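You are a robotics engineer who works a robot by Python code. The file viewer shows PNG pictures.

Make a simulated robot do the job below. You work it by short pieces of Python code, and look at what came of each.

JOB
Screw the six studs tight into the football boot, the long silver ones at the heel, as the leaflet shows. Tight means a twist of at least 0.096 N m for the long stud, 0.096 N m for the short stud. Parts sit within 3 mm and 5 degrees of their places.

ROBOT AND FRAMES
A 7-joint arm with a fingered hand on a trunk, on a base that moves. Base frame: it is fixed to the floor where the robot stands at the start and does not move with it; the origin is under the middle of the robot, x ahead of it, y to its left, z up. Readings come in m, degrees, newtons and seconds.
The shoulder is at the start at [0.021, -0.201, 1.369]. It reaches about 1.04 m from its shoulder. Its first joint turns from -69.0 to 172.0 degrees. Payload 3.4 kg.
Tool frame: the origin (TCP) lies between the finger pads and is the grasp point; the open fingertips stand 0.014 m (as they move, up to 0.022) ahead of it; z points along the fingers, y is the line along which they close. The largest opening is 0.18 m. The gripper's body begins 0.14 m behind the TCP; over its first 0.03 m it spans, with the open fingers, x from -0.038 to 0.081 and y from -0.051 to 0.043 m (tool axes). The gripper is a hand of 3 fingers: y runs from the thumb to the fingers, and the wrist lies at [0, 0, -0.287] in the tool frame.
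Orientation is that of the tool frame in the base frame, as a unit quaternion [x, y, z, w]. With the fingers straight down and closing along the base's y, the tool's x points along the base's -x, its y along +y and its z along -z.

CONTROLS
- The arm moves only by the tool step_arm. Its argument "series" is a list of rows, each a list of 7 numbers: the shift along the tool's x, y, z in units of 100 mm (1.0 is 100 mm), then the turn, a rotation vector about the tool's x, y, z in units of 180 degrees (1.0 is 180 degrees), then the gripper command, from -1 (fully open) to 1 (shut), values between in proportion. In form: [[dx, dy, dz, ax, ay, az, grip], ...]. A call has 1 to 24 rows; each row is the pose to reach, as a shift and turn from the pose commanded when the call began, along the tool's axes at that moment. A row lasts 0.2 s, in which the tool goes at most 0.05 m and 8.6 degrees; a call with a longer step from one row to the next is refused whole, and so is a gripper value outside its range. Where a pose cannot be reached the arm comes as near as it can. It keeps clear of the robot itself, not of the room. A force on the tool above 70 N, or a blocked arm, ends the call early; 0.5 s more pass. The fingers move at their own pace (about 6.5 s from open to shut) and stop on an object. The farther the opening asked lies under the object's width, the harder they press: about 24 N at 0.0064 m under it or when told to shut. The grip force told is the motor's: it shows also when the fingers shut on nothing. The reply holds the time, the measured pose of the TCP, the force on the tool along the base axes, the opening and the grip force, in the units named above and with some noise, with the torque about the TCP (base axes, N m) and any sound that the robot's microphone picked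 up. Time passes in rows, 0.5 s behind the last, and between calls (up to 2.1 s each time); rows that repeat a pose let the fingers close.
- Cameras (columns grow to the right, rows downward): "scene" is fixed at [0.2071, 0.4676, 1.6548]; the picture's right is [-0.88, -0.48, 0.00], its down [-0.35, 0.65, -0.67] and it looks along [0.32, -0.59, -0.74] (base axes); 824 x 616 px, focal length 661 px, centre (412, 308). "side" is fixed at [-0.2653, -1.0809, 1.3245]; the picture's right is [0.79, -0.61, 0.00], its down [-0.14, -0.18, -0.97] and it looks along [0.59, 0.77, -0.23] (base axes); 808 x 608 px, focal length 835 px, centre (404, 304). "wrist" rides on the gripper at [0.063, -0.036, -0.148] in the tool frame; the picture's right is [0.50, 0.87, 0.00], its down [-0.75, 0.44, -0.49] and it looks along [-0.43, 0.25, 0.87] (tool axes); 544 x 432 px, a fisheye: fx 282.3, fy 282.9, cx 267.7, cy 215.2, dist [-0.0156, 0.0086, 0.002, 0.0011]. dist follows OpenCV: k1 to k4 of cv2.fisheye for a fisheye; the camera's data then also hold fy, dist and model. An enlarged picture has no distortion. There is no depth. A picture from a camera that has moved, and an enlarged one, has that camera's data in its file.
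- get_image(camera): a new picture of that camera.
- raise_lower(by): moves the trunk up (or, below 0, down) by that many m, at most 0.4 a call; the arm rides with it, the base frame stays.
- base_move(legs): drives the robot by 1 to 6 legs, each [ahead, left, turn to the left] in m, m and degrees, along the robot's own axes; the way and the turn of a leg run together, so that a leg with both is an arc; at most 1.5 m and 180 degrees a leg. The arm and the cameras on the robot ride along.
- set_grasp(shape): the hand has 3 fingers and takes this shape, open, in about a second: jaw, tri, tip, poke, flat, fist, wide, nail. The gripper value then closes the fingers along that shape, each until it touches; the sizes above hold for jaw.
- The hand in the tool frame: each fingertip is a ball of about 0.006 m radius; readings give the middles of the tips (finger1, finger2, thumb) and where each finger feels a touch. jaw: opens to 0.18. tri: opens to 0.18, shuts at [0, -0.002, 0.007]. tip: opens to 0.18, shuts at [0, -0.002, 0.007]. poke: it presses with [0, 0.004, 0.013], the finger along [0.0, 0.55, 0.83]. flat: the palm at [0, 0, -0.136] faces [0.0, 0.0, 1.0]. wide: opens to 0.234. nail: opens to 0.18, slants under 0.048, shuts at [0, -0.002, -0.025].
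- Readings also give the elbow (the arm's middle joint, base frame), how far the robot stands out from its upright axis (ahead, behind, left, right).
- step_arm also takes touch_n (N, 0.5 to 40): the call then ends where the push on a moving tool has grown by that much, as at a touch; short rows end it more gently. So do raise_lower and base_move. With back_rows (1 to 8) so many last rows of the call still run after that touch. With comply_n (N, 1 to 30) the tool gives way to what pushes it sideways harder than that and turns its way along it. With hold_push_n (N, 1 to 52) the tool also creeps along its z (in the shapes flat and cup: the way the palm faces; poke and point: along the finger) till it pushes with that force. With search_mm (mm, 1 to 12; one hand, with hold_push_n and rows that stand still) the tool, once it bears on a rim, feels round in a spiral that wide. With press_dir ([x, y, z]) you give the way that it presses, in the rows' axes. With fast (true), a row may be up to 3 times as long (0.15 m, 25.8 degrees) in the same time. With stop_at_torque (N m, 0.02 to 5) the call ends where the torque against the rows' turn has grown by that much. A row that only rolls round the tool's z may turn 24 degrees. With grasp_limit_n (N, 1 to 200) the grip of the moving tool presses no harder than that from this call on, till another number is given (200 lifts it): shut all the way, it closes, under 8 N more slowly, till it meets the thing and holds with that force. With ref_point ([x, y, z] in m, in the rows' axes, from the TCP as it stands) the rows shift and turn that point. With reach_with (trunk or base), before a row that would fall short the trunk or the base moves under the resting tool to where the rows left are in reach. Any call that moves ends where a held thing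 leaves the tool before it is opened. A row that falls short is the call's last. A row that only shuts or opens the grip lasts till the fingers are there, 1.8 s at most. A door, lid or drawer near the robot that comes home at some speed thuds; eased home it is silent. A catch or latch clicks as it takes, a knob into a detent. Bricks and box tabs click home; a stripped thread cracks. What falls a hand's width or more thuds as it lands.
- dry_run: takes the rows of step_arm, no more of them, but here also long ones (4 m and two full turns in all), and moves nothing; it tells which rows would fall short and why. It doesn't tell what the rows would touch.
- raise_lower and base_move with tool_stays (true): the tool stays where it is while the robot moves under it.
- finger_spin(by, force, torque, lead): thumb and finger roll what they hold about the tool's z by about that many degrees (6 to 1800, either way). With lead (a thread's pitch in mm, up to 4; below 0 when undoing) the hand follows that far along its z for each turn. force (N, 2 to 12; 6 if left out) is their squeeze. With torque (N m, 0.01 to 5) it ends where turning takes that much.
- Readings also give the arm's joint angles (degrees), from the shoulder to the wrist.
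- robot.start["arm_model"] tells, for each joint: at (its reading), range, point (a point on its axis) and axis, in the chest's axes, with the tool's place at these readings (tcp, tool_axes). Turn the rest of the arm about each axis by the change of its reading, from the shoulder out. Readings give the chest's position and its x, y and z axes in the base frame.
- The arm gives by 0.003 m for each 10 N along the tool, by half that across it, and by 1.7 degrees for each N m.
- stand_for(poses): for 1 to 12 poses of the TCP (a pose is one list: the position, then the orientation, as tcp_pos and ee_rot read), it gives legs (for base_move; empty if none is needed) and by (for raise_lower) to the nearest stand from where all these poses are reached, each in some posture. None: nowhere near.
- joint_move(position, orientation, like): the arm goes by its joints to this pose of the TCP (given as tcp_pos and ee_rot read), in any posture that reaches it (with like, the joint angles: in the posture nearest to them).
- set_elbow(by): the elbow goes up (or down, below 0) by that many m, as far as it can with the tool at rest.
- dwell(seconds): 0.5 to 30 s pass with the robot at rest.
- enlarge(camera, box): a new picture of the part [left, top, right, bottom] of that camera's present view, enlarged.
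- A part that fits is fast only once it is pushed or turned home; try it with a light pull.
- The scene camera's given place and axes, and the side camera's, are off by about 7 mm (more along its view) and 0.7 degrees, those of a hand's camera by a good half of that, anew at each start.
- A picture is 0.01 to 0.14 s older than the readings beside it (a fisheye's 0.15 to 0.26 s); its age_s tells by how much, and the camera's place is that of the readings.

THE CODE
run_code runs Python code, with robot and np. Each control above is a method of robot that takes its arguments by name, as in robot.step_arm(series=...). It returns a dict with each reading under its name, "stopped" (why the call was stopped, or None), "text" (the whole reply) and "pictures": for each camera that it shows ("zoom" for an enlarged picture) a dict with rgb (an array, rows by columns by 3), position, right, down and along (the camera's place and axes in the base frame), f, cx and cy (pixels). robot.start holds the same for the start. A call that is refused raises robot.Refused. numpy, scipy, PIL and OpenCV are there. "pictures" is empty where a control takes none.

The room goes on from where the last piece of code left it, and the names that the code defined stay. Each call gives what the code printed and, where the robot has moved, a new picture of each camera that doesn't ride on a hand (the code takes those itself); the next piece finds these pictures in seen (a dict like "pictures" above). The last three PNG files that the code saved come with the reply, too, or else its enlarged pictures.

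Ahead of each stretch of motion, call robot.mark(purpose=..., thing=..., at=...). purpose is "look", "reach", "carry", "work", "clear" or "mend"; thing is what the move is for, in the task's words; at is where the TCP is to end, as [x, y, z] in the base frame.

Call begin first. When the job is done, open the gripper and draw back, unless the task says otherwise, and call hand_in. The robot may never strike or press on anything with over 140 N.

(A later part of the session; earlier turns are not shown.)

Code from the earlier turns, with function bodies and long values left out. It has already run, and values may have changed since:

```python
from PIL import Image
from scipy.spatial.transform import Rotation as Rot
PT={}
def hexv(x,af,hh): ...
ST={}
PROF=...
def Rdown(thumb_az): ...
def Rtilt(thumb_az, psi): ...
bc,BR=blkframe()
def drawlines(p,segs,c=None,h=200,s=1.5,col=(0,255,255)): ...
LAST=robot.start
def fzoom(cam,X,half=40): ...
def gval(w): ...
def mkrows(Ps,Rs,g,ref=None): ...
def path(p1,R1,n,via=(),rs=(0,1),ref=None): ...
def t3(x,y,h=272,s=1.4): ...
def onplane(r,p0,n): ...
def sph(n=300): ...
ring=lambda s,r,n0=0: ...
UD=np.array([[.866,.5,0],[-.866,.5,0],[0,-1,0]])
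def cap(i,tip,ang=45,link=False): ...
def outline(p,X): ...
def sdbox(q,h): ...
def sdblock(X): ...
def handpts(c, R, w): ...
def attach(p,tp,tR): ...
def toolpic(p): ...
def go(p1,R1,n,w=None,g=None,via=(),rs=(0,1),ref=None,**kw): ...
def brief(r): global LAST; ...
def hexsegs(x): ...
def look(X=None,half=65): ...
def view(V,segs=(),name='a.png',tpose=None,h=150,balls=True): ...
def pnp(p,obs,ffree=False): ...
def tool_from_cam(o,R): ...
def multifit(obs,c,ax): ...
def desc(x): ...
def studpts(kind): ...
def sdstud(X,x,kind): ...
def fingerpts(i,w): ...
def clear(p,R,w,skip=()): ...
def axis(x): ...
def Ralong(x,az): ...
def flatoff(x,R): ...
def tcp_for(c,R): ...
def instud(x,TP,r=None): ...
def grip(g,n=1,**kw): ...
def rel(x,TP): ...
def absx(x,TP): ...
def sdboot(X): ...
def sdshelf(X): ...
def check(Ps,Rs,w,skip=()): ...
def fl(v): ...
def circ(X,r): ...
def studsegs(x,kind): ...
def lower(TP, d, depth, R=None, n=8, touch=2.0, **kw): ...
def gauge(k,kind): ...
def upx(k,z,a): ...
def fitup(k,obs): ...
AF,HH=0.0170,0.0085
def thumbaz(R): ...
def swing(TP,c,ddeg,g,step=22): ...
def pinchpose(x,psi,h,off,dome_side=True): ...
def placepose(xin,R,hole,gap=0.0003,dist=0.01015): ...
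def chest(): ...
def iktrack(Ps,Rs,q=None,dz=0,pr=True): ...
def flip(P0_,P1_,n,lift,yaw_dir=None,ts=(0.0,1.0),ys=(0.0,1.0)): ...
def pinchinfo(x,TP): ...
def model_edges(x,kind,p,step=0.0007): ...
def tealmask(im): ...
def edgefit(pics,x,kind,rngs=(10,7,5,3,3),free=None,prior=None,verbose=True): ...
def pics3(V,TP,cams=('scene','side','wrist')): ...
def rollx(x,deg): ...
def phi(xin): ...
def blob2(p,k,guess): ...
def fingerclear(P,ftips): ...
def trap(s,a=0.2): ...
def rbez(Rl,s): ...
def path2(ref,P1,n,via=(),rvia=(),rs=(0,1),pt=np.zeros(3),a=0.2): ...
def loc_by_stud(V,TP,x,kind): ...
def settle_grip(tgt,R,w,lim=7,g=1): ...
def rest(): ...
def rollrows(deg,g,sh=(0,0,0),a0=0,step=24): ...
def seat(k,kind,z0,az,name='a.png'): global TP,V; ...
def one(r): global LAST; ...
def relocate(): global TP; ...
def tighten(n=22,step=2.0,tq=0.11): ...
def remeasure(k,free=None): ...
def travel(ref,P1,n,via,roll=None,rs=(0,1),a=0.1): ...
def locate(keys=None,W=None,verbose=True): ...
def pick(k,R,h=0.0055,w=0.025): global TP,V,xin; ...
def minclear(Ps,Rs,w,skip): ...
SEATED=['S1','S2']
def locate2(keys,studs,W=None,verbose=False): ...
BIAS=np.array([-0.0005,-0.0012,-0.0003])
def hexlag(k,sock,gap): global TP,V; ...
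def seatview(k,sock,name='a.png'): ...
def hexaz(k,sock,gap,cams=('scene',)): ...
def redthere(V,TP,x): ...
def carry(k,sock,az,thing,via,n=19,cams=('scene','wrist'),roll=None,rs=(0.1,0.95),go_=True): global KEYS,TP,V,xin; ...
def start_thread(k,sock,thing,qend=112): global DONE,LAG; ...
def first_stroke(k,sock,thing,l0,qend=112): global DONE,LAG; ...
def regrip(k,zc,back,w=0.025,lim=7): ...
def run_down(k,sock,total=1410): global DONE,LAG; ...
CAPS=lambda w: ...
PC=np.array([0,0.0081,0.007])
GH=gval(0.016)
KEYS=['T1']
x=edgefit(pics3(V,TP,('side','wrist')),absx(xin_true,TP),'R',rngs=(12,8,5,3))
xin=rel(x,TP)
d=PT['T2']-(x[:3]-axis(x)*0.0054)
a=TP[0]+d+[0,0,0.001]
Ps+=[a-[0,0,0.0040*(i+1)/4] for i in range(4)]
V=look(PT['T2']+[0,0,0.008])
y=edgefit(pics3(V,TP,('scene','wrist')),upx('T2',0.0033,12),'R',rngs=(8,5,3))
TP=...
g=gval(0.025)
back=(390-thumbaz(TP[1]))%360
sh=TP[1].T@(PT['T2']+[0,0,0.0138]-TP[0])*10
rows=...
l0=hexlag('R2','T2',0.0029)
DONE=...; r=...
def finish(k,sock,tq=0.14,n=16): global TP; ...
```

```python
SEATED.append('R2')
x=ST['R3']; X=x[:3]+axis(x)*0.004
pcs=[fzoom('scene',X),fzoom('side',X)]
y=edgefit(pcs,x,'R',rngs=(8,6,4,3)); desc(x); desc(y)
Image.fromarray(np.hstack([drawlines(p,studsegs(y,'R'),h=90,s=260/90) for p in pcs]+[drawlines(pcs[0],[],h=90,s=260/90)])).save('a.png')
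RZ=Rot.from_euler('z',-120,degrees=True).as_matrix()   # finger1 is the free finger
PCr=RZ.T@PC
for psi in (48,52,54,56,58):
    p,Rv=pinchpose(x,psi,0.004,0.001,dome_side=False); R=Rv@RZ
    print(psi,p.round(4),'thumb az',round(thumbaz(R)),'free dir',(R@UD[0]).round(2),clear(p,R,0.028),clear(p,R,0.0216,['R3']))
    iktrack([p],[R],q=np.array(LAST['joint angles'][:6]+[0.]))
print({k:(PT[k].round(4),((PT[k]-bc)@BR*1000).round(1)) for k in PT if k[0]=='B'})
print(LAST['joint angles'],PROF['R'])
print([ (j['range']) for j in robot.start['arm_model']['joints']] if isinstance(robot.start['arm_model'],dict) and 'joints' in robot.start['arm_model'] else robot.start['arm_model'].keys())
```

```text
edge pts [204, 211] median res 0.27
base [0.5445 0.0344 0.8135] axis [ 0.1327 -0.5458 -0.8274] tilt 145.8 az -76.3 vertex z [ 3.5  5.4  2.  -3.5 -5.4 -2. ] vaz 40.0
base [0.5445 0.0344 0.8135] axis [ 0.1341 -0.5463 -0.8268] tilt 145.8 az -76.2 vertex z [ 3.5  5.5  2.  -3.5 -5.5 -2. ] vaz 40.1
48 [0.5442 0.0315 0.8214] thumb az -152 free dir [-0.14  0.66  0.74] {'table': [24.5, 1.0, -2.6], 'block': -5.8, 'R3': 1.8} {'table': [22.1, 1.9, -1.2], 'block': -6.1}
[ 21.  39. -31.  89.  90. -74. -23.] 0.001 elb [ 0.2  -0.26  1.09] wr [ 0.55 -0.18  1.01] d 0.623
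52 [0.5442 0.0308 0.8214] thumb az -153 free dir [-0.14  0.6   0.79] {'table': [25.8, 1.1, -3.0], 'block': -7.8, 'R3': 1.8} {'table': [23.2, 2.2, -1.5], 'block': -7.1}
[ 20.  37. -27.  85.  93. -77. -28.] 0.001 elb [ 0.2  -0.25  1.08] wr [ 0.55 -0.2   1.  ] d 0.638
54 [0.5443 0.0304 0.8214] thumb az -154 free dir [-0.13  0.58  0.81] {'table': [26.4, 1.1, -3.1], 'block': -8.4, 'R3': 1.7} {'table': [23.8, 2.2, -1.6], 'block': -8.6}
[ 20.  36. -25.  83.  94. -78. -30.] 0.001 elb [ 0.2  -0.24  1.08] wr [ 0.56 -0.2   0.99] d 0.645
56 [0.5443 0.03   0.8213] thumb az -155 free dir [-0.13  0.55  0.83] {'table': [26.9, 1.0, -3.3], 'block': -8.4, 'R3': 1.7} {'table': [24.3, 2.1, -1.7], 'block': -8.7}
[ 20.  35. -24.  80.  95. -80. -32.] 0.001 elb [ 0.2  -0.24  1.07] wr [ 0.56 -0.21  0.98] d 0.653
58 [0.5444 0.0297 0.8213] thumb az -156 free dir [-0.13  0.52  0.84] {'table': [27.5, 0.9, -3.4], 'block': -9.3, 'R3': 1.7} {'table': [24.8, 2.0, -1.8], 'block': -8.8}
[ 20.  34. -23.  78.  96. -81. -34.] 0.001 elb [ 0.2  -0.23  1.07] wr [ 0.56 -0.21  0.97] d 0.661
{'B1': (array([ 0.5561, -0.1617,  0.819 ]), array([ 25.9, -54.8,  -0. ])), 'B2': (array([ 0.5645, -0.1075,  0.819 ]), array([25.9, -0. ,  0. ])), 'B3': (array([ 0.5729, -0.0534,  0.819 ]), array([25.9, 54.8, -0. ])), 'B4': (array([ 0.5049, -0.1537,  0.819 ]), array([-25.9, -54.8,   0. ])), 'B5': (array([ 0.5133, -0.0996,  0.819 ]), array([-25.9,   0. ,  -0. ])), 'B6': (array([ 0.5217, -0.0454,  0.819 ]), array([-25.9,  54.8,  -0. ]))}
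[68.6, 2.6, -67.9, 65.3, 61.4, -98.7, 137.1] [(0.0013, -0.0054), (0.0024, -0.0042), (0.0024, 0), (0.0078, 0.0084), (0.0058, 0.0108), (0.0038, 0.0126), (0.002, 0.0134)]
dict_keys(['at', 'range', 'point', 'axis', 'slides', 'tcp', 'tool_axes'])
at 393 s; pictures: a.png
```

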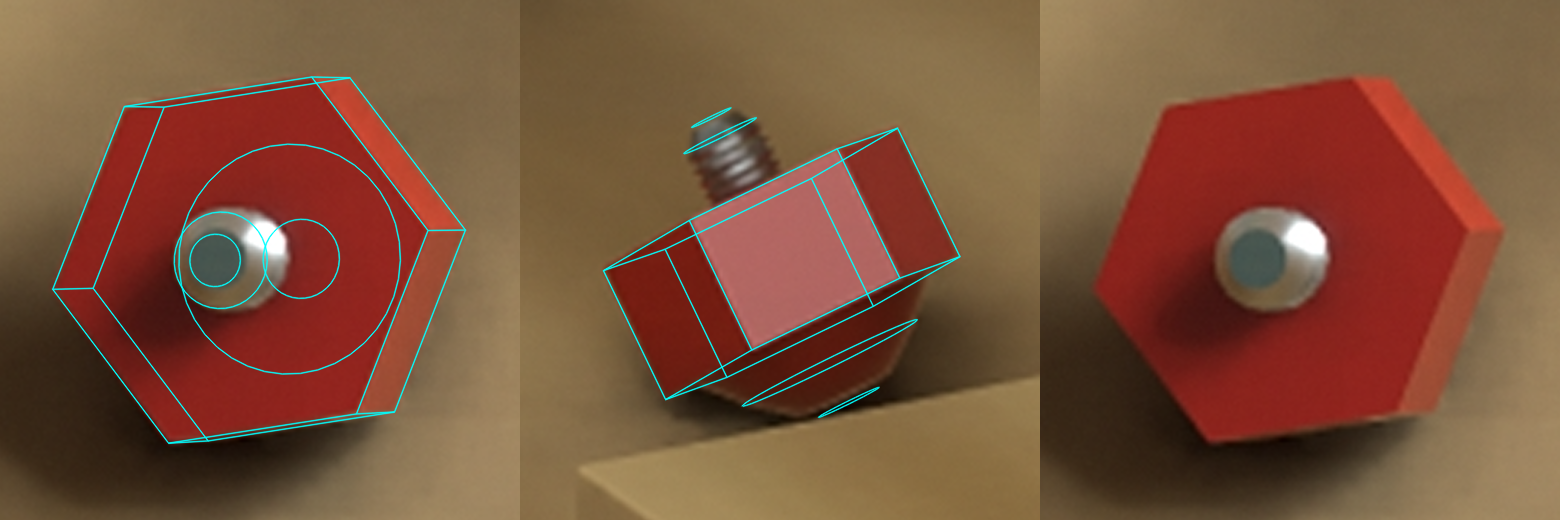

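```python
def ppose(x,psi,h,off,yaw=0,tilt=0):
    """pinch with a level axis (then tilted/yawed), finger1 free on the thread side"""
    Rs=Rot.from_rotvec(x[3:6]).as_matrix(); a=Rs[:,2]
    N=[Rs@np.array([np.cos(t),np.sin(t),0]) for t in np.radians(30+60*np.arange(6))]
    n=min(N,key=lambda n:abs(n[2])); up=np.cross(n,a); up*=np.sign(up[2])
    f=np.cross(n,[0,0,1.]); f*=-np.sign(f@a); az=np.degrees(np.arctan2(f[1],f[0]))+yaw
    Rv=Rdown(az)@Rot.from_euler('y',tilt,degrees=True).as_matrix()@Rot.from_euler('x',psi,degrees=True).as_matrix()
    return x[:3]+a*h+up*off-Rv@PC,Rv@RZ,az
def contacts(x,p,R,w=0.0216):
    T=np.array([UD[i]*(w/2+0.0063)+[0,0,0.007] for i in (1,2)])@R.T+p
    Rs=Rot.from_rotvec(x[3:6]).as_matrix(); a=Rs[:,2]
    N=[Rs@np.array([np.cos(t),np.sin(t),0]) for t in np.radians(30+60*np.arange(6))]
    d=T[0]-T[1]; n=max(N,key=lambda n:n@d); up=np.cross(n,a); up*=np.sign(up[2])
    return [(((t-x[:3])@np.array([n,a,up]).T)*1000).round(1).tolist() for t in T]
x=ST['R3']
for psi in (42,46,50,54):
  for yaw,tilt in ((0,0),(5,0),(8,0),(5,3),(5,-3)):
    p,R,az=ppose(x,psi,0.0035,0.0015,yaw,tilt)
    print(psi,yaw,tilt,round(az),clear(p,R,0.027),clear(p,R,0.0216,['R3'])['block'],contacts(x,p,R))
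```

```text
42 0 0 96 {'table': [22.8, 0.2, 0.2], 'block': -2.3, 'R3': 1.5} -0.8 [[14.7, 5.0, 0.9], [-14.8, 2.9, 2.3]]
42 5 0 101 {'table': [22.8, 0.2, 0.2], 'block': -3.2, 'R3': 1.5} -2.2 [[14.7, 4.3, -0.2], [-14.7, 3.6, 3.4]]
42 8 0 104 {'table': [22.8, 0.2, 0.2], 'block': -3.7, 'R3': 1.5} -2.3 [[14.6, 3.8, -0.8], [-14.6, 4.0, 4.0]]
42 5 3 101 {'table': [22.8, 1.0, -0.7], 'block': -4.5, 'R3': 1.7} -3.3 [[14.8, 3.6, 0.3], [-14.7, 4.2, 3.0]]
42 5 -3 101 {'table': [22.8, -0.7, 1.0], 'block': -1.5, 'R3': 1.5} -0.3 [[14.6, 4.9, -0.6], [-14.6, 3.0, 3.8]]
46 0 0 96 {'table': [24.2, 0.3, 0.3], 'block': -3.4, 'R3': 1.5} -2.5 [[14.7, 5.0, 0.9], [-14.8, 2.9, 2.3]]
46 5 0 101 {'table': [24.2, 0.3, 0.3], 'block': -4.9, 'R3': 1.5} -3.5 [[14.7, 4.3, -0.2], [-14.7, 3.6, 3.4]]
46 8 0 104 {'table': [24.2, 0.3, 0.3], 'block': -5.5, 'R3': 1.5} -3.9 [[14.6, 3.9, -0.8], [-14.6, 4.0, 4.0]]
46 5 3 101 {'table': [24.2, 1.1, -0.7], 'block': -5.9, 'R3': 1.7} -4.7 [[14.8, 3.6, 0.2], [-14.7, 4.2, 2.9]]
46 5 -3 101 {'table': [24.2, -0.7, 1.1], 'block': -3.7, 'R3': 1.5} -2.4 [[14.6, 4.9, -0.6], [-14.6, 3.0, 3.8]]
50 0 0 96 {'table': [25.5, 0.2, 0.2], 'block': -4.6, 'R3': 1.5} -3.8 [[14.7, 5.0, 0.8], [-14.8, 2.9, 2.3]]
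50 5 0 101 {'table': [25.5, 0.2, 0.2], 'block': -6.2, 'R3': 1.5} -5.2 [[14.7, 4.3, -0.2], [-14.7, 3.6, 3.3]]
50 8 0 104 {'table': [25.5, 0.2, 0.2], 'block': -6.7, 'R3': 1.5} -5.2 [[14.6, 3.9, -0.9], [-14.6, 4.0, 4.0]]
50 5 3 101 {'table': [25.5, 1.3, -1.1], 'block': -7.8, 'R3': 1.7} -6.3 [[14.8, 3.6, 0.2], [-14.7, 4.2, 2.9]]
50 5 -3 101 {'table': [25.5, -1.1, 1.3], 'block': -5.3, 'R3': 1.4} -3.7 [[14.6, 4.9, -0.7], [-14.6, 3.0, 3.8]]
54 0 0 96 {'table': [26.7, -0.1, -0.1], 'block': -5.9, 'R3': 1.6} -6.5 [[14.7, 5.0, 0.8], [-14.8, 2.9, 2.2]]
54 5 0 101 {'table': [26.7, -0.1, -0.1], 'block': -7.8, 'R3': 1.5} -6.5 [[14.7, 4.3, -0.3], [-14.7, 3.6, 3.3]]
54 8 0 104 {'table': [26.7, -0.1, -0.1], 'block': -8.9, 'R3': 1.5} -7.6 [[14.6, 3.9, -0.9], [-14.6, 4.0, 3.9]]
54 5 3 101 {'table': [26.7, 1.1, -1.4], 'block': -8.2, 'R3': 1.7} -8.7 [[14.8, 3.7, 0.2], [-14.7, 4.2, 2.9]]
54 5 -3 101 {'table': [26.7, -1.4, 1.1], 'block': -6.6, 'R3': 1.4} -5.7 [[14.6, 4.9, -0.7], [-14.6, 3.0, 3.7]]
at 393 s; pictures: none, as the robot has not moved
```

```python
print(np.array(robot.start['arm_model']['range']).round(0).tolist())
RZF={'thumb':np.eye(3),'f1':Rot.from_euler('z',-120,degrees=True).as_matrix(),'f2':Rot.from_euler('z',120,degrees=True).as_matrix()}
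def ppose(x,psi,h,off,yaw=0,tilt=0,free='thumb'):
    """pinch with a level axis (then tilted/yawed), the free finger on the dome side"""
    Rs=Rot.from_rotvec(x[3:6]).as_matrix(); a=Rs[:,2]
    N=[Rs@np.array([np.cos(t),np.sin(t),0]) for t in np.radians(30+60*np.arange(6))]
    n=min(N,key=lambda n:abs(n[2])); up=np.cross(n,a); up*=np.sign(up[2])
    f=np.cross(n,[0,0,1.]); f*=np.sign(f@a); az=np.degrees(np.arctan2(f[1],f[0]))+yaw
    Rv=Rdown(az)@Rot.from_euler('y',tilt,degrees=True).as_matrix()@Rot.from_euler('x',psi,degrees=True).as_matrix()
    return x[:3]+a*h+up*off-Rv@PC,Rv@RZF[free],az
def contacts(x,p,R,w=0.0216,free='thumb'):
    T=np.array([UD[i]*(w/2+0.0063)+[0,0,0.007] for i in {'thumb':(0,1),'f1':(1,2),'f2':(2,0)}[free]])@R.T+p
    Rs=Rot.from_rotvec(x[3:6]).as_matrix(); a=Rs[:,2]
    N=[Rs@np.array([np.cos(t),np.sin(t),0]) for t in np.radians(30+60*np.arange(6))]
    d=T[0]-T[1]; n=max(N,key=lambda n:n@d); up=np.cross(n,a); up*=np.sign(up[2])
    return [(((t-x[:3])@np.array([n,a,up]).T)*1000).round(1).tolist() for t in T]
for psi in (-4,0,4,8):
  for yaw,tilt in ((0,0),(0,-2.5),(0,2.5)):
    p,R,az=ppose(x,psi,0.0033,0.0016,yaw,tilt)
    print(psi,yaw,tilt,round(az),clear(p,R,0.027),clear(p,R,0.0216,['R3'])['block'],contacts(x,p,R))
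for fr in RZF:
    p,R,az=ppose(x,4,0.0033,0.0016,free=fr); print(fr,round(thumbaz(R)))
    for q7 in (0.,): q0=iktrack([p],[R],q=np.array(LAST['joint angles'][:6]+[q7]))
p,R,az=ppose(x,4,0.0033,0.0016); q0=iktrack([p],[R],q=np.array(LAST['joint angles'][:6]+[0.]),pr=False)
for hole in ('B6','B5'):
  for faz in (-84,-60,-40,-20,0,20,40,60,80):
    c=PT[hole]+[0,0,0.011]; print(hole,'free az',faz)
    q=q0.copy(); q[6]-=(faz+84)*0.5
    for psi in (0,30,60):
        Rv=Rtilt(faz,psi); q=iktrack([c-Rv@PC],[Rv@RZF['f2' if faz>-30 else 'thumb']],q=q,pr=False); print('    ',q.round(0),end='')
    print()
```

```text
[[-66.0, 170.0], [-23.0, 147.0], [-147.0, 147.0], [2.0, 144.0], [-164.0, 164.0], [-115.0, 115.0], [-172.0, 172.0]]
-4 0 0 -84 {'table': [2.2, 2.2, 0.2], 'block': -3.5, 'R3': 2.1} -1.9 [[14.8, 2.0, 2.0], [-14.8, 4.1, 0.5]]
-4 0 -2.5 -84 {'table': [1.3, 3.1, 0.0], 'block': -3.5, 'R3': 2.1} -2.0 [[14.8, 2.5, 1.6], [-14.8, 3.6, 0.9]]
-4 0 2.5 -84 {'table': [3.1, 1.3, 0.0], 'block': -3.4, 'R3': 1.7} -1.9 [[14.7, 1.4, 2.3], [-14.7, 4.6, 0.2]]
0 0 0 -84 {'table': [2.2, 2.2, 2.2], 'block': -2.1, 'R3': 1.9} -0.9 [[14.8, 2.0, 1.9], [-14.8, 4.1, 0.5]]
0 0 -2.5 -84 {'table': [1.4, 3.0, 2.1], 'block': -2.2, 'R3': 2.0} -1.0 [[14.8, 2.5, 1.6], [-14.8, 3.6, 0.9]]
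0 0 2.5 -84 {'table': [3.0, 1.4, 2.1], 'block': -2.0, 'R3': 1.7} -0.8 [[14.7, 1.4, 2.3], [-14.7, 4.6, 0.2]]
4 0 0 -84 {'table': [1.8, 1.8, 4.3], 'block': -0.7, 'R3': 1.9} 0.4 [[14.8, 2.0, 1.9], [-14.8, 4.1, 0.5]]
4 0 -2.5 -84 {'table': [1.1, 2.6, 4.1], 'block': -0.8, 'R3': 2.0} 0.3 [[14.8, 2.5, 1.6], [-14.8, 3.6, 0.9]]
4 0 2.5 -84 {'table': [2.6, 1.1, 4.1], 'block': -0.6, 'R3': 1.7} 0.6 [[14.7, 1.5, 2.3], [-14.7, 4.7, 0.1]]
8 0 0 -84 {'table': [1.5, 1.5, 6.4], 'block': 0.8, 'R3': 1.9} 2.3 [[14.8, 2.0, 1.9], [-14.7, 4.2, 0.5]]
8 0 -2.5 -84 {'table': [0.8, 2.2, 6.2], 'block': 0.7, 'R3': 2.1} 2.1 [[14.8, 2.6, 1.6], [-14.8, 3.6, 0.8]]
8 0 2.5 -84 {'table': [2.2, 0.8, 6.2], 'block': 1.0, 'R3': 1.7} 2.4 [[14.7, 1.5, 2.3], [-14.7, 4.7, 0.1]]
thumb -84
[ 51.  38. -81. 104.  55. -86. -30.] 0.0 elb [ 0.32 -0.24  1.17] wr [0.54 0.04 1.11] d 0.551
f1 36
[  66.   39. -100.  105.   62.  -75. -144.] 0.001 elb [ 0.35 -0.24  1.23] wr [0.54 0.04 1.11] d 0.551
f2 156
[  26.   23.  -45.  101.   32. -105.   70.] 0.001 elb [ 0.24 -0.15  1.05] wr [0.54 0.04 1.11] d 0.552
B6 free az -84
     [ 49.  52. -78. 112.  59. -80. -36.]     [  53.   35.  -91.  106.   44. -106.  -21.]     [  66.   13. -121.   87.   57. -115.   -5.]
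B6 free az -60
     [ 51.  51. -79. 111.  60. -79. -60.]     [  49.   40.  -92.  114.   30. -101.  -41.]     [  63.   20. -126.  103.   33. -115.  -15.]
B6 free az -40
     [ 52.  51. -81. 111.  60. -79. -79.]     [ 45.  46. -92. 119.  19. -92. -58.]     [  40.   35. -106.  107.  -11. -109.  -47.]
B6 free az -20
     [ 37.  46. -61. 110.  54. -89.  15.]     [ 24.  49. -69. 122.   8. -83.  32.]     [ 16.  45. -82. 110. -36. -83.  51.]
B6 free az 0
     [ 39.  47. -64. 110.  55. -88.  -4.]     [ 19.  55. -65. 124.  11. -68.  12.]     [  5.  55. -68. 111. -46. -55.  46.]
B6 free az 20
     [ 41.  47. -66. 110.  55. -87. -23.]     [ 17.  61. -60. 123.  20. -55. -11.]     [-25.  37. -21. 113. -11. -18. -23.]
B6 free az 40
     [ 42.  48. -68. 110.  56. -86. -42.]     [ 22.  65. -62. 121.  38. -45. -39.]     [-14.  59. -35. 111.  28.  -4. -50.]
B6 free az 60
     [ 43.  48. -70. 111.  56. -85. -61.]     [ 30.  66. -64. 116.  63. -44. -73.]     [  -5.   56.  -21.  104.  108.  -37. -132.]
B6 free az 80
     [ 45.  49. -72. 111.  57. -84. -80.]     [  33.   62.  -60.  109.   81.  -54. -105.]     [  15.   55.  -33.   87.  119.  -60. -150.]
B5 free az -84
     [ 48.  58. -77. 112.  61. -77. -41.]     [  52.   42.  -90.  109.   42. -104.  -24.]     [  65.   21. -120.   93.   52. -115.   -6.]
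B5 free az -60
     [ 50.  58. -79. 112.  61. -76. -65.]     [ 47.  48. -90. 117.  28. -97. -44.]     [  58.   30. -122.  106.   22. -115.  -20.]
B5 free az -40
     [ 51.  57. -80. 111.  62. -76. -84.]     [ 42.  54. -89. 121.  18. -87. -62.]     [  36.   43. -102.  109.  -16. -104.  -49.]
B5 free az -20
     [ 38.  54. -63. 111.  57. -84.  11.]     [ 22.  57. -68. 123.  10. -76.  32.]     [ 13.  52. -78. 111. -38. -77.  54.]
B5 free az 0
     [ 39.  54. -65. 111.  58. -83.  -8.]     [ 17.  64. -63. 124.  12. -60.  12.]     [  1.  62. -65. 110. -50. -50.  54.]
B5 free az 20
     [ 41.  54. -67. 111.  58. -82. -27.]     [ 16.  69. -61. 122.  23. -46. -11.]     [  7.  71. -66. 102. -76. -25.  78.]
B5 free az 40
     [ 42.  54. -69. 111.  58. -82. -46.]     [ 24.  72. -65. 120.  43. -37. -43.]     [-14.  67. -37. 110.  40.   5. -57.]
B5 free az 60
     [ 43.  55. -70. 112.  59. -81. -65.]     [ 32.  72. -66. 115.  72. -39. -82.]     [  -7.   59.  -17.   98.  118.  -42. -142.]
B5 free az 80
     [ 44.  55. -72. 112.  59. -80. -85.]     [  34.   67.  -60.  106.   89.  -53. -114.]     [  17.   58.  -36.   80.  127.  -64. -157.]
at 393 s; pictures: none, as the robot has not moved
```

```python
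def ppose(x,psi,h,off,yaw=0,tilt=0):
    """pinch with a level axis (then tilted/yawed), finger1 free on the thread side"""
    Rs=Rot.from_rotvec(x[3:6]).as_matrix(); a=Rs[:,2]
    N=[Rs@np.array([np.cos(t),np.sin(t),0]) for t in np.radians(30+60*np.arange(6))]
    n=min(N,key=lambda n:abs(n[2])); up=np.cross(n,a); up*=np.sign(up[2])
    f=np.cross(n,[0,0,1.]); f*=-np.sign(f@a); az=np.degrees(np.arctan2(f[1],f[0]))+yaw
    Rv=Rdown(az)@Rot.from_euler('y',tilt,degrees=True).as_matrix()@Rot.from_euler('x',psi,degrees=True).as_matrix()
    return x[:3]+a*h+up*off-Rv@PC,Rv@RZ,az
for psi in (24,28,32,36):
  for yaw,tilt in ((0,0),(-3,0),(3,0)):
    p,R,az=ppose(x,psi,0.0028,0.002,yaw,tilt)
    print(psi,yaw,tilt,round(az),clear(p,R,0.027),clear(p,R,0.0216,['R3'])['block'],contacts(x,p,R,free='f1'))
print(UD)
p,R,az=ppose(x,30,0.0028,0.002); xi=rel(x,(p,R))
bx,by=BR[:,0],BR[:,1]; baz=np.degrees(np.arctan2(by[1],by[0])); print('edge normal az',baz)
def sidepose(xi,psi,u,v,az=baz,gap=0.0002):
    R=Rtilt(az,psi)@RZ; xs=absx(xi,(np.zeros(3),R)); low=hexv(xs,AF,HH); low=np.vstack(low)[:,2].min()
    c=bc+bx*u+by*v; p=c-R@PCr; p[2]=bc[2]+gap-low; return p,R
for psi in (-18,-22,-26):
    for v in (0.074,0.076,0.078,0.080):
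        p,R=sidepose(xi,psi,-0.02,v); xs=absx(xi,(p,R))
        print(psi,v,'tilt',np.degrees(np.arccos(axis(xs)[2])).round(1),'base v',((xs[:3]-bc)@by*1000).round(1),[round(float(sdblock(fingerpts(i,w)@R.T+p).min()),1) for i,w in ((0,0.016),(0,0.025),(1,0.0216),(2,0.0216))])
```

```text
24 0 0 96 {'table': [15.6, 1.2, 1.2], 'block': 6.5, 'R3': 1.6} 8.2 [[14.7, 4.2, 1.5], [-14.8, 2.1, 3.0]]
24 -3 0 93 {'table': [15.6, 1.2, 1.2], 'block': 7.7, 'R3': 1.6} 9.4 [[14.7, 4.7, 2.2], [-14.8, 1.7, 2.3]]
24 3 0 99 {'table': [15.6, 1.2, 1.2], 'block': 5.7, 'R3': 1.8} 7.1 [[14.7, 3.8, 0.9], [-14.7, 2.5, 3.6]]
28 0 0 96 {'table': [17.7, 1.0, 1.0], 'block': 4.4, 'R3': 1.6} 6.2 [[14.7, 4.3, 1.5], [-14.8, 2.1, 2.9]]
28 -3 0 93 {'table': [17.7, 1.0, 1.0], 'block': 5.8, 'R3': 1.6} 7.6 [[14.7, 4.7, 2.1], [-14.8, 1.7, 2.3]]
28 3 0 99 {'table': [17.7, 1.0, 1.0], 'block': 3.4, 'R3': 1.8} 5.0 [[14.7, 3.8, 0.9], [-14.7, 2.6, 3.6]]
32 0 0 96 {'table': [19.7, 1.0, 1.0], 'block': 2.6, 'R3': 1.6} 4.4 [[14.7, 4.3, 1.5], [-14.8, 2.1, 2.9]]
32 -3 0 93 {'table': [19.7, 1.0, 1.0], 'block': 4.1, 'R3': 1.5} 5.6 [[14.7, 4.7, 2.1], [-14.8, 1.7, 2.3]]
32 3 0 99 {'table': [19.7, 1.0, 1.0], 'block': 1.3, 'R3': 1.7} 3.1 [[14.7, 3.8, 0.8], [-14.7, 2.6, 3.5]]
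36 0 0 96 {'table': [21.4, 1.0, 1.0], 'block': 1.5, 'R3': 1.5} 2.4 [[14.7, 4.3, 1.4], [-14.8, 2.2, 2.9]]
36 -3 0 93 {'table': [21.4, 1.0, 1.0], 'block': 1.6, 'R3': 1.6} 3.2 [[14.7, 4.7, 2.1], [-14.8, 1.7, 2.2]]
36 3 0 99 {'table': [21.4, 1.0, 1.0], 'block': -0.1, 'R3': 1.6} 1.7 [[14.7, 3.9, 0.8], [-14.7, 2.6, 3.5]]
[[ 0.866  0.5    0.   ]
 [-0.866  0.5    0.   ]
 [ 0.    -1.     0.   ]]
edge normal az 81.18617396219709
-18 0.074 tilt 98.0 base v 77.1 [2.1, 4.5, 4.0, 4.0]
-18 0.076 tilt 98.0 base v 79.1 [3.7, 4.7, 4.0, 4.0]
-18 0.078 tilt 98.0 base v 81.1 [5.4, 5.5, 4.0, 4.0]
-18 0.08 tilt 98.0 base v 83.1 [6.0, 6.9, 4.0, 4.0]
-22 0.074 tilt 94.0 base v 76.9 [0.6, 2.5, 3.7, 3.7]
-22 0.076 tilt 94.0 base v 78.9 [2.3, 2.5, 3.7, 3.7]
-22 0.078 tilt 94.0 base v 80.9 [4.1, 3.2, 3.7, 3.7]
-22 0.08 tilt 94.0 base v 82.9 [4.2, 4.7, 3.7, 3.7]
-26 0.074 tilt 90.0 base v 76.8 [-0.6, 0.6, 3.4, 3.4]
-26 0.076 tilt 90.0 base v 78.8 [1.1, 0.6, 3.4, 3.4]
-26 0.078 tilt 90.0 base v 80.8 [2.6, 0.9, 3.4, 3.4]
-26 0.08 tilt 90.0 base v 82.8 [2.6, 2.6, 3.4, 3.4]
at 393 s; pictures: none, as the robot has not moved
```

```python
pP,RP,az=ppose(x,34,0.0028,0.002,-2); print(pP,thumbaz(RP),clear(pP,RP,0.028))
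hov=pP+[0,0,0.02]
P0=(TP[0]+[0,0,0.008],TP[1]); P1=(TP[0]+[0,-0.001,0.019],TP[1])
Ps,Rs=travel(P1,(hov,RP),21,[P1[0]+[0.0,-0.05,0.012],np.array([0.69,0.06,1.02]),np.array([0.57,0.02,0.99]),hov+[0,0,0.07]],roll=1,rs=(0.0,0.95),a=0.15)
Ps=[P0[0],P1[0]]+Ps; Rs=[P0[1],P1[1]]+Rs
check(Ps,Rs,0.026,['R2']); print(np.array(Ps).round(3)[::2])
print([clear(p,R,0.026).get('R2') for p,R in zip(Ps[:7],Rs[:7])])
iktrack(Ps[::3]+[Ps[-1]],Rs[::3]+[Rs[-1]])
rowsA=mkrows(Ps,Rs,gval(0.028),TP); print(robot.dry_run(series=rowsA)['text'])
```

```text
[0.5448 0.034  0.8226] -150.12340549640732 {'table': [20.9, 0.8, 0.8], 'block': 2.6, 'R3': 1.8}
roll 245.0 max step 14.6 0.027
  table min 21.1 [177, 188, 189, 190, 191, 192, 192, 192, 190, 187, 181, 173, 160, 144, 125, 105, 85, 66, 50, 38, 29, 23, 21]
  block min 20.1 [284, 290, 289, 287, 284, 277, 262, 246, 230, 212, 194, 178, 162, 138, 115, 93, 73, 55, 42, 34, 27, 22, 20]
  R4 min 14.9 [15, 18, 18, 17, 18, 19]
  boot min 10.6 [11, 22, 22, 23, 24, 25, 25, 25, 28, 28, 28, 33, 38, 45, 51, 61, 56, 50, 46, 45, 46, 46, 46]
  shelf min 11.1 [32, 21, 21, 19, 16, 13, 11, 11, 12, 17, 26, 39, 58, 83, 113, 143, 170, 195, 217, 234, 246, 252, 254]
  R1 min 12.4 [18, 16, 12, 14]
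  R3 min 6.6 [26, 18, 11, 8, 7]
[[0.702 0.221 0.994]
 [0.702 0.218 1.005]
 [0.701 0.202 1.008]
 [0.696 0.173 1.011]
 [0.682 0.133 1.01 ]
 [0.655 0.091 1.002]
 [0.618 0.058 0.981]
 [0.582 0.039 0.949]
 [0.557 0.033 0.909]
 [0.547 0.033 0.874]
 [0.545 0.034 0.851]
 [0.545 0.034 0.843]]
[2.6, 8.5, 8.8, 9.8, 7.2, 11.7, 17.9]
[ 69.   4. -67.  66.  62. -99. 137.] 0.0 elb [ 0.43 -0.02  1.24] wr [0.7  0.22 1.28] d 0.69
[  68.    5.  -65.   69.   62. -101.  146.] 0.0 elb [ 0.43 -0.03  1.24] wr [0.7  0.21 1.29] d 0.684
[  54.   -1.  -34.   73.   36. -114.  172.] 0.001 elb [0.39 0.   1.16] wr [0.7  0.14 1.3 ] d 0.661
[  41.  -23.    6.   85.  -11. -115.  172.] 0.234 elb [0.32 0.12 1.12] wr [0.63 0.05 1.28] d 0.583
[  32.  -23.   18.  101.   -7. -115.  172.] 0.765 elb [0.28 0.12 1.08] wr [ 0.56 -0.06  1.22] d 0.518
[109. -20. 147. 100. -76. -63. 172.] 0.358 elb [0.42 0.09 1.46] wr [ 0.49 -0.1   1.17] d 0.478
[ 99. -17. 147. 109. -49. -71. 172.] 0.761 elb [0.44 0.07 1.4 ] wr [ 0.4  -0.1   1.09] d 0.443
[ 93. -18. 147. 109. -40. -75. 172.] 1.029 elb [0.44 0.08 1.36] wr [ 0.37 -0.1   1.05] d 0.449
[ 93. -18. 147. 109. -39. -74. 172.] 1.029 elb [0.44 0.08 1.36] wr [ 0.37 -0.1   1.05] d 0.45
would fall short: row 8, 9, 10, 11, 12, 13, 14, 15, 16 (row 8: joint 6, 7 at its end (1 is at the shoulder); short by 0.015 m and 10.0 degrees; another posture of the arm reaches the last pose; with reach_with the robot looks for a place from which the rows are in reach)
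fingertips at the last pose, as now bent (base frame): [[0.546, 0.053, 0.845], [0.558, 0.036, 0.835], [0.537, 0.034, 0.834]]
at 393 s; pictures: scene, side
```

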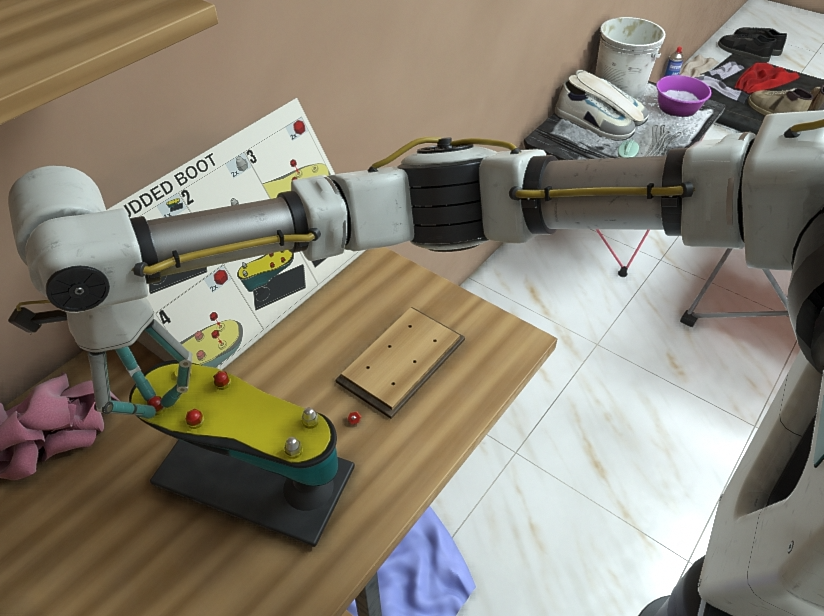

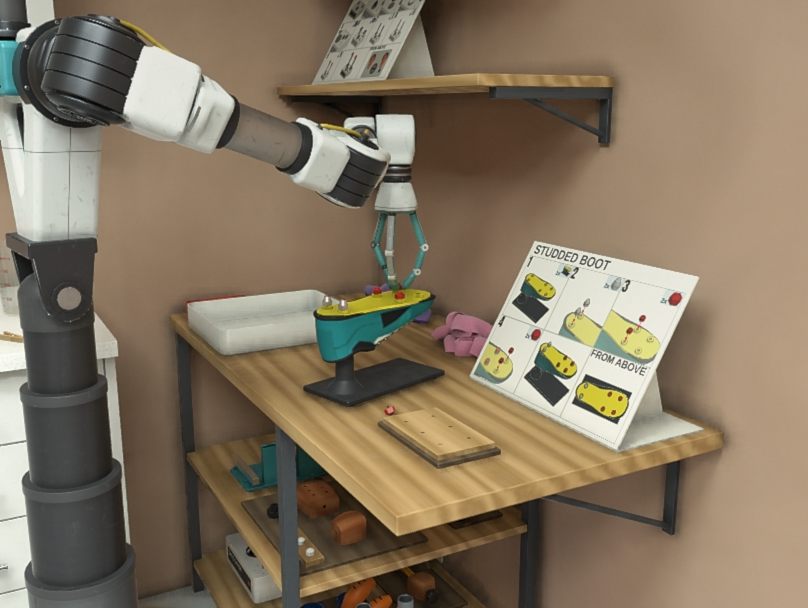

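```python
P0=(TP[0]+[0.001,-0.0005,0.008],TP[1]); P1=(TP[0]+[0.001,-0.001,0.018],TP[1])
Ps,Rs=travel(P1,(hov,RP),20,[P1[0]+[0.0,-0.05,0.008],np.array([0.68,0.06,1.012]),np.array([0.57,0.02,0.985]),hov+[0,0,0.07]],roll=-1,rs=(0.0,0.95),a=0.15)
Ps=[P0[0],P1[0]]+Ps; Rs=[P0[1],P1[1]]+Rs
check(Ps,Rs,0.028,['R2'])
print([clear(p,R,0.028).get('R2') for p,R in zip(Ps[:7],Rs[:7])])
iktrack(Ps[::3],Rs[::3])
rowsA=[[0,0,0,0,0,0,gval(0.028)]]+mkrows(Ps,Rs,gval(0.028),TP); print(robot.dry_run(series=rowsA)['text'])
```

```text
roll -115.0 max step 7.4 0.028
  table min 20.8 [177, 187, 188, 188, 189, 189, 188, 187, 184, 179, 172, 162, 148, 130, 111, 90, 71, 54, 40, 29, 23, 21]
  block min 19.7 [283, 289, 287, 282, 274, 264, 251, 236, 220, 201, 181, 161, 141, 121, 101, 81, 64, 52, 40, 29, 22, 20]
  R4 min 15.4 [15, 18, 19]
  boot min 10.6 [11, 21, 21, 21, 22, 22, 22, 21, 22, 22, 29, 38, 45, 48, 47, 46, 45, 45, 44, 45, 45, 45]
  shelf min 15.1 [32, 22, 22, 20, 18, 16, 15, 16, 19, 25, 36, 51, 73, 102, 134, 163, 190, 213, 232, 246, 252, 254]
  R1 min 7.9 [14, 12, 12, 8, 18]
  R3 min 7.0 [18, 12, 8, 7]
[4.3, 8.8, 8.8, 8.4, 6.9, 11.9, None]
[ 69.   4. -67.  66.  62. -99. 137.] 0.0 elb [ 0.43 -0.02  1.24] wr [0.7  0.22 1.28] d 0.691
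[  69.    6.  -66.   69.   63. -100.  132.] 0.0 elb [ 0.43 -0.03  1.24] wr [0.7  0.2  1.29] d 0.684
[ 67.  15. -64.  78.  68. -97. 111.] 0.0 elb [ 0.42 -0.1   1.23] wr [0.7  0.13 1.29] d 0.658
[ 62.  28. -60.  91.  74. -94.  88.] 0.0 elb [ 0.38 -0.18  1.22] wr [0.67 0.04 1.28] d 0.615
[ 53.  42. -57. 103.  79. -86.  64.] 0.0 elb [ 0.32 -0.26  1.2 ] wr [ 0.62 -0.05  1.24] d 0.566
[ 44.  49. -56. 107.  81. -76.  38.] 0.0 elb [ 0.26 -0.3   1.19] wr [ 0.57 -0.09  1.17] d 0.547
[ 38.  50. -56. 103.  85. -68.   9.] 0.0 elb [ 0.24 -0.3   1.17] wr [ 0.56 -0.12  1.1 ] d 0.568
[ 37.  49. -56. 100.  86. -66.   0.] 0.0 elb [ 0.24 -0.3   1.16] wr [ 0.56 -0.13  1.08] d 0.58
every row is in reach
fingertips at the last pose, as now bent (base frame): [[0.546, 0.053, 0.845], [0.558, 0.036, 0.835], [0.537, 0.034, 0.834]]
at 393 s; pictures: scene, side
```

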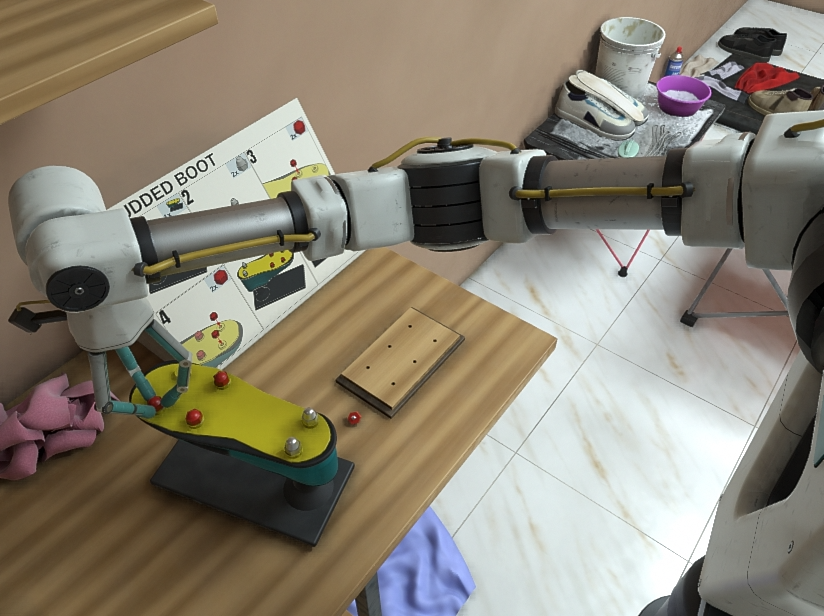

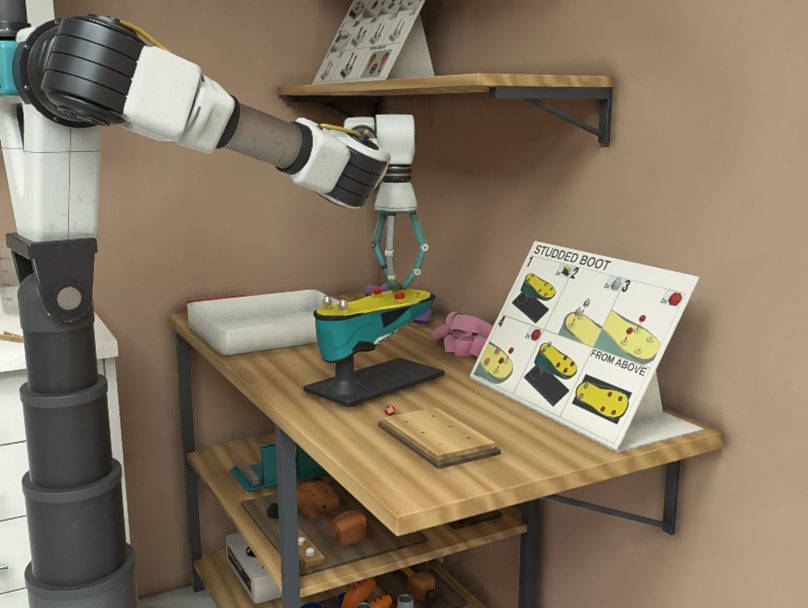

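```python
hov=pP+[0,0,0.024]
Ps,Rs=travel(P1,(hov,RP),21,[P1[0]+[0.0,-0.05,0.008],np.array([0.68,0.06,1.012]),np.array([0.57,0.02,0.985]),hov+[0,0,0.07]],roll=-1,rs=(0.0,0.93),a=0.15)
Ps=[P0[0],P1[0]]+Ps; Rs=[P0[1],P1[1]]+Rs
robot.mark(purpose='clear',thing='short red stud (toe)',at=fl(P1[0]))
one(robot.step_arm(series=[[0,0,0,0,0,0,gval(0.028)]]))
robot.mark(purpose='reach',thing='last short red stud (upside down)',at=fl(pP))
one(robot.step_arm(series=mkrows(Ps,Rs,gval(0.028),TP))); rest()
x=ST['R3']; V=look(x[:3]+[0,0,0.008]); TP=locate(W=V['W']); print('err',(TP[0]-hov)*1000, np.degrees(Rot.from_matrix(TP[1]@RP.T).as_rotvec()).round(2))
T2=loc_by_stud(V,TP,x,'R')
view(V,hexsegs(x),tpose=TP,h=220); Image.fromarray(V['W']['rgb']).save('b.png')
```

```text
roll -115.0 max step 7.2 0.027
t 394.1 F [1.1, -0.4, -0.3] M [0.0, 0.01, 0.0] w 0.0274 gf 0.0 q7 137.0 elbow z 1.2356 []
t 399.1 F [0.2, 0.1, 0.7] M [0.03, 0.01, 0.0] w 0.0282 gf 0.0 q7 2.4 elbow z 1.1576 []
Traceback (most recent call last):
  File "code98", line 8, in <module>
    x=ST['R3']; V=look(x[:3]+[0,0,0.008]); TP=locate(W=V['W']); print('err',(TP[0]-hov)*1000, np.degrees(Rot.from_matrix(TP[1]@RP.T).as_rotvec()).round(2))
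                  ~~~~^^^^^^^^^^^^^^^^^^^
  File "code21", line 19, in look
    W=wimg(); return {'scene':fzoom('scene',X),'side':fzoom('side',X),'wrist':wzoom(attach(W,tp,tR),X,half),'W':W,'r':LAST}
                              ~~~~~^^^^^^^^^^^
  File "code14", line 9, in fzoom
    def fzoom(cam,X,half=40): return zoom(cam,proj(P0[cam],X),half)
                                                   ~~^^^^^
TypeError: tuple indices must be integers or slices, not str
at 399 s; pictures: scene, side
```

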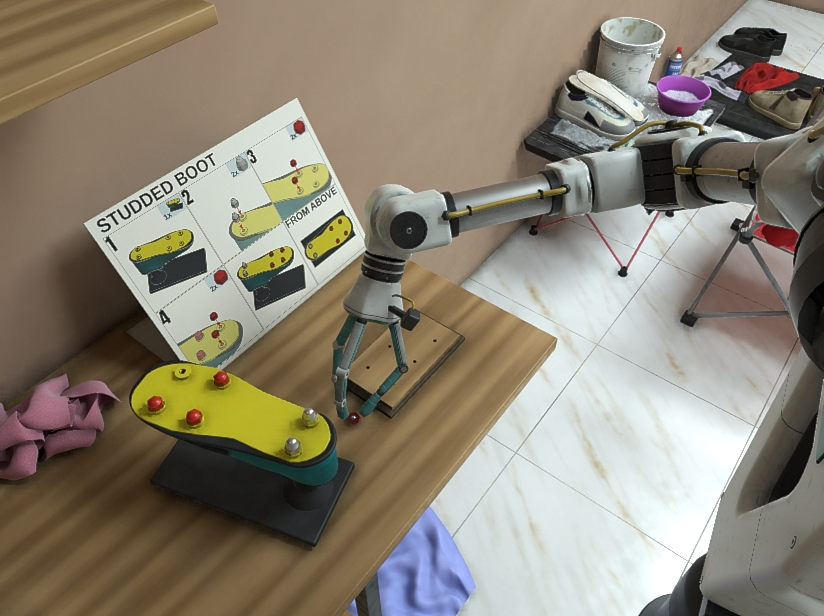

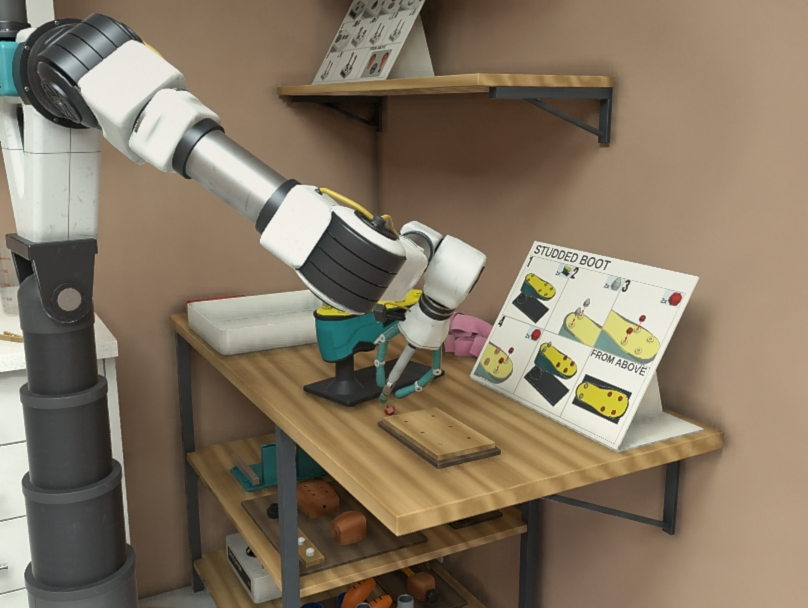

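```python
P0=robot.start['pictures']
x=ST['R3']; V=look(x[:3]+[0,0,0.012]); TP=locate(W=V['W']); print('err',(TP[0]-hov)*1000, np.degrees(Rot.from_matrix(TP[1]@RP.T).as_rotvec()).round(2))
T2=loc_by_stud(V,TP,x,'R')
view(V,hexsegs(x),tpose=TP,h=220); Image.fromarray(V['W']['rgb']).save('b.png')
```

```text
located by ['B1', 'B3', 'B5'] res [ 0.1 -0.2  0.5 -0.1 -0.6  0.2] true [0.5474 0.0352 0.8475] true-read mm [-0.   0.3  2.5]
err [2.5705 1.1605 0.8904] [ 0.07 -0.07 -0.14]
hand camera offset mm [-0.1121  0.0889  0.    ]
at 399 s; pictures: a.png, b.png
```

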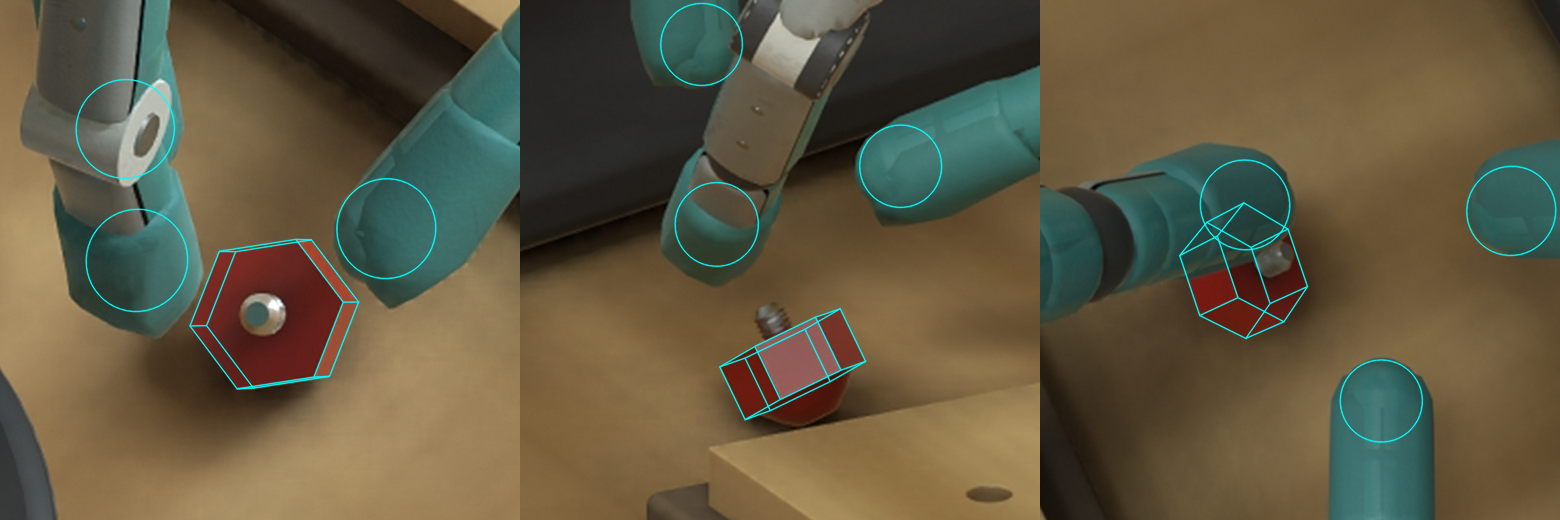

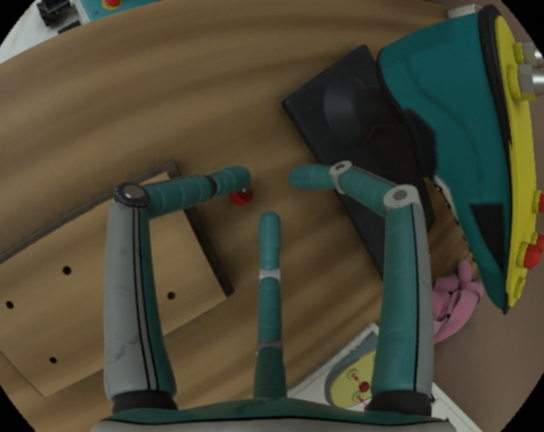

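```python
print(BIAS)
tgt=pP+[0,0,0.0003]
Ps,Rs=path(tgt,RP,7,[tgt+[0,0,0.021],tgt+[0,0,0.012]],ref=TP); check(Ps,Rs,0.028)
r=robot.step_arm(series=mkrows(Ps,Rs,gval(0.028),TP),touch_n=3); one(r); print(r.get('touch')); rest()
V=look(x[:3]); TP=locate(W=V['W']); print('err',(TP[0]-pP)*1000); T2=loc_by_stud(V,TP,x,'R')
print(contacts(x,*TP,w=0.028,free='f1'),clear(*TP,0.028))
view(V,hexsegs(x),tpose=TP,h=180)
```

```text
[-0.0005 -0.0012 -0.0003]
  table min 1.1 [25, 21, 16, 11, 6, 2, 1]
  block min 2.7 [24, 20, 15, 10, 6, 3, 3]
  R3 min 1.8 [10, 7, 5, 3, 2, 2, 2]
  boot min 44.3 
  shelf min 250.4 
t 400.8 F [-1.0, -0.3, -0.2] M [-0.01, -0.03, 0.01] w 0.0282 gf 0.0 q7 -0.5 elbow z 1.1476 []
None
located by ['B1', 'B3', 'B5'] res [-0.4 -0.1  0.2  0.1 -0.1 -0.1] true [0.5445 0.0343 0.824 ] true-read mm [-0.3 -0.1  1.9]
err [-0.2674  0.256   1.416 ]
hand camera offset mm [-0.0377  0.0489  0.    ]
[[17.3, 4.9, 2.9], [-17.7, 1.8, 3.7]] {'table': [22.4, 2.2, 2.2], 'block': 3.0, 'R3': 1.8}
at 401 s; pictures: scene, side, a.png
```

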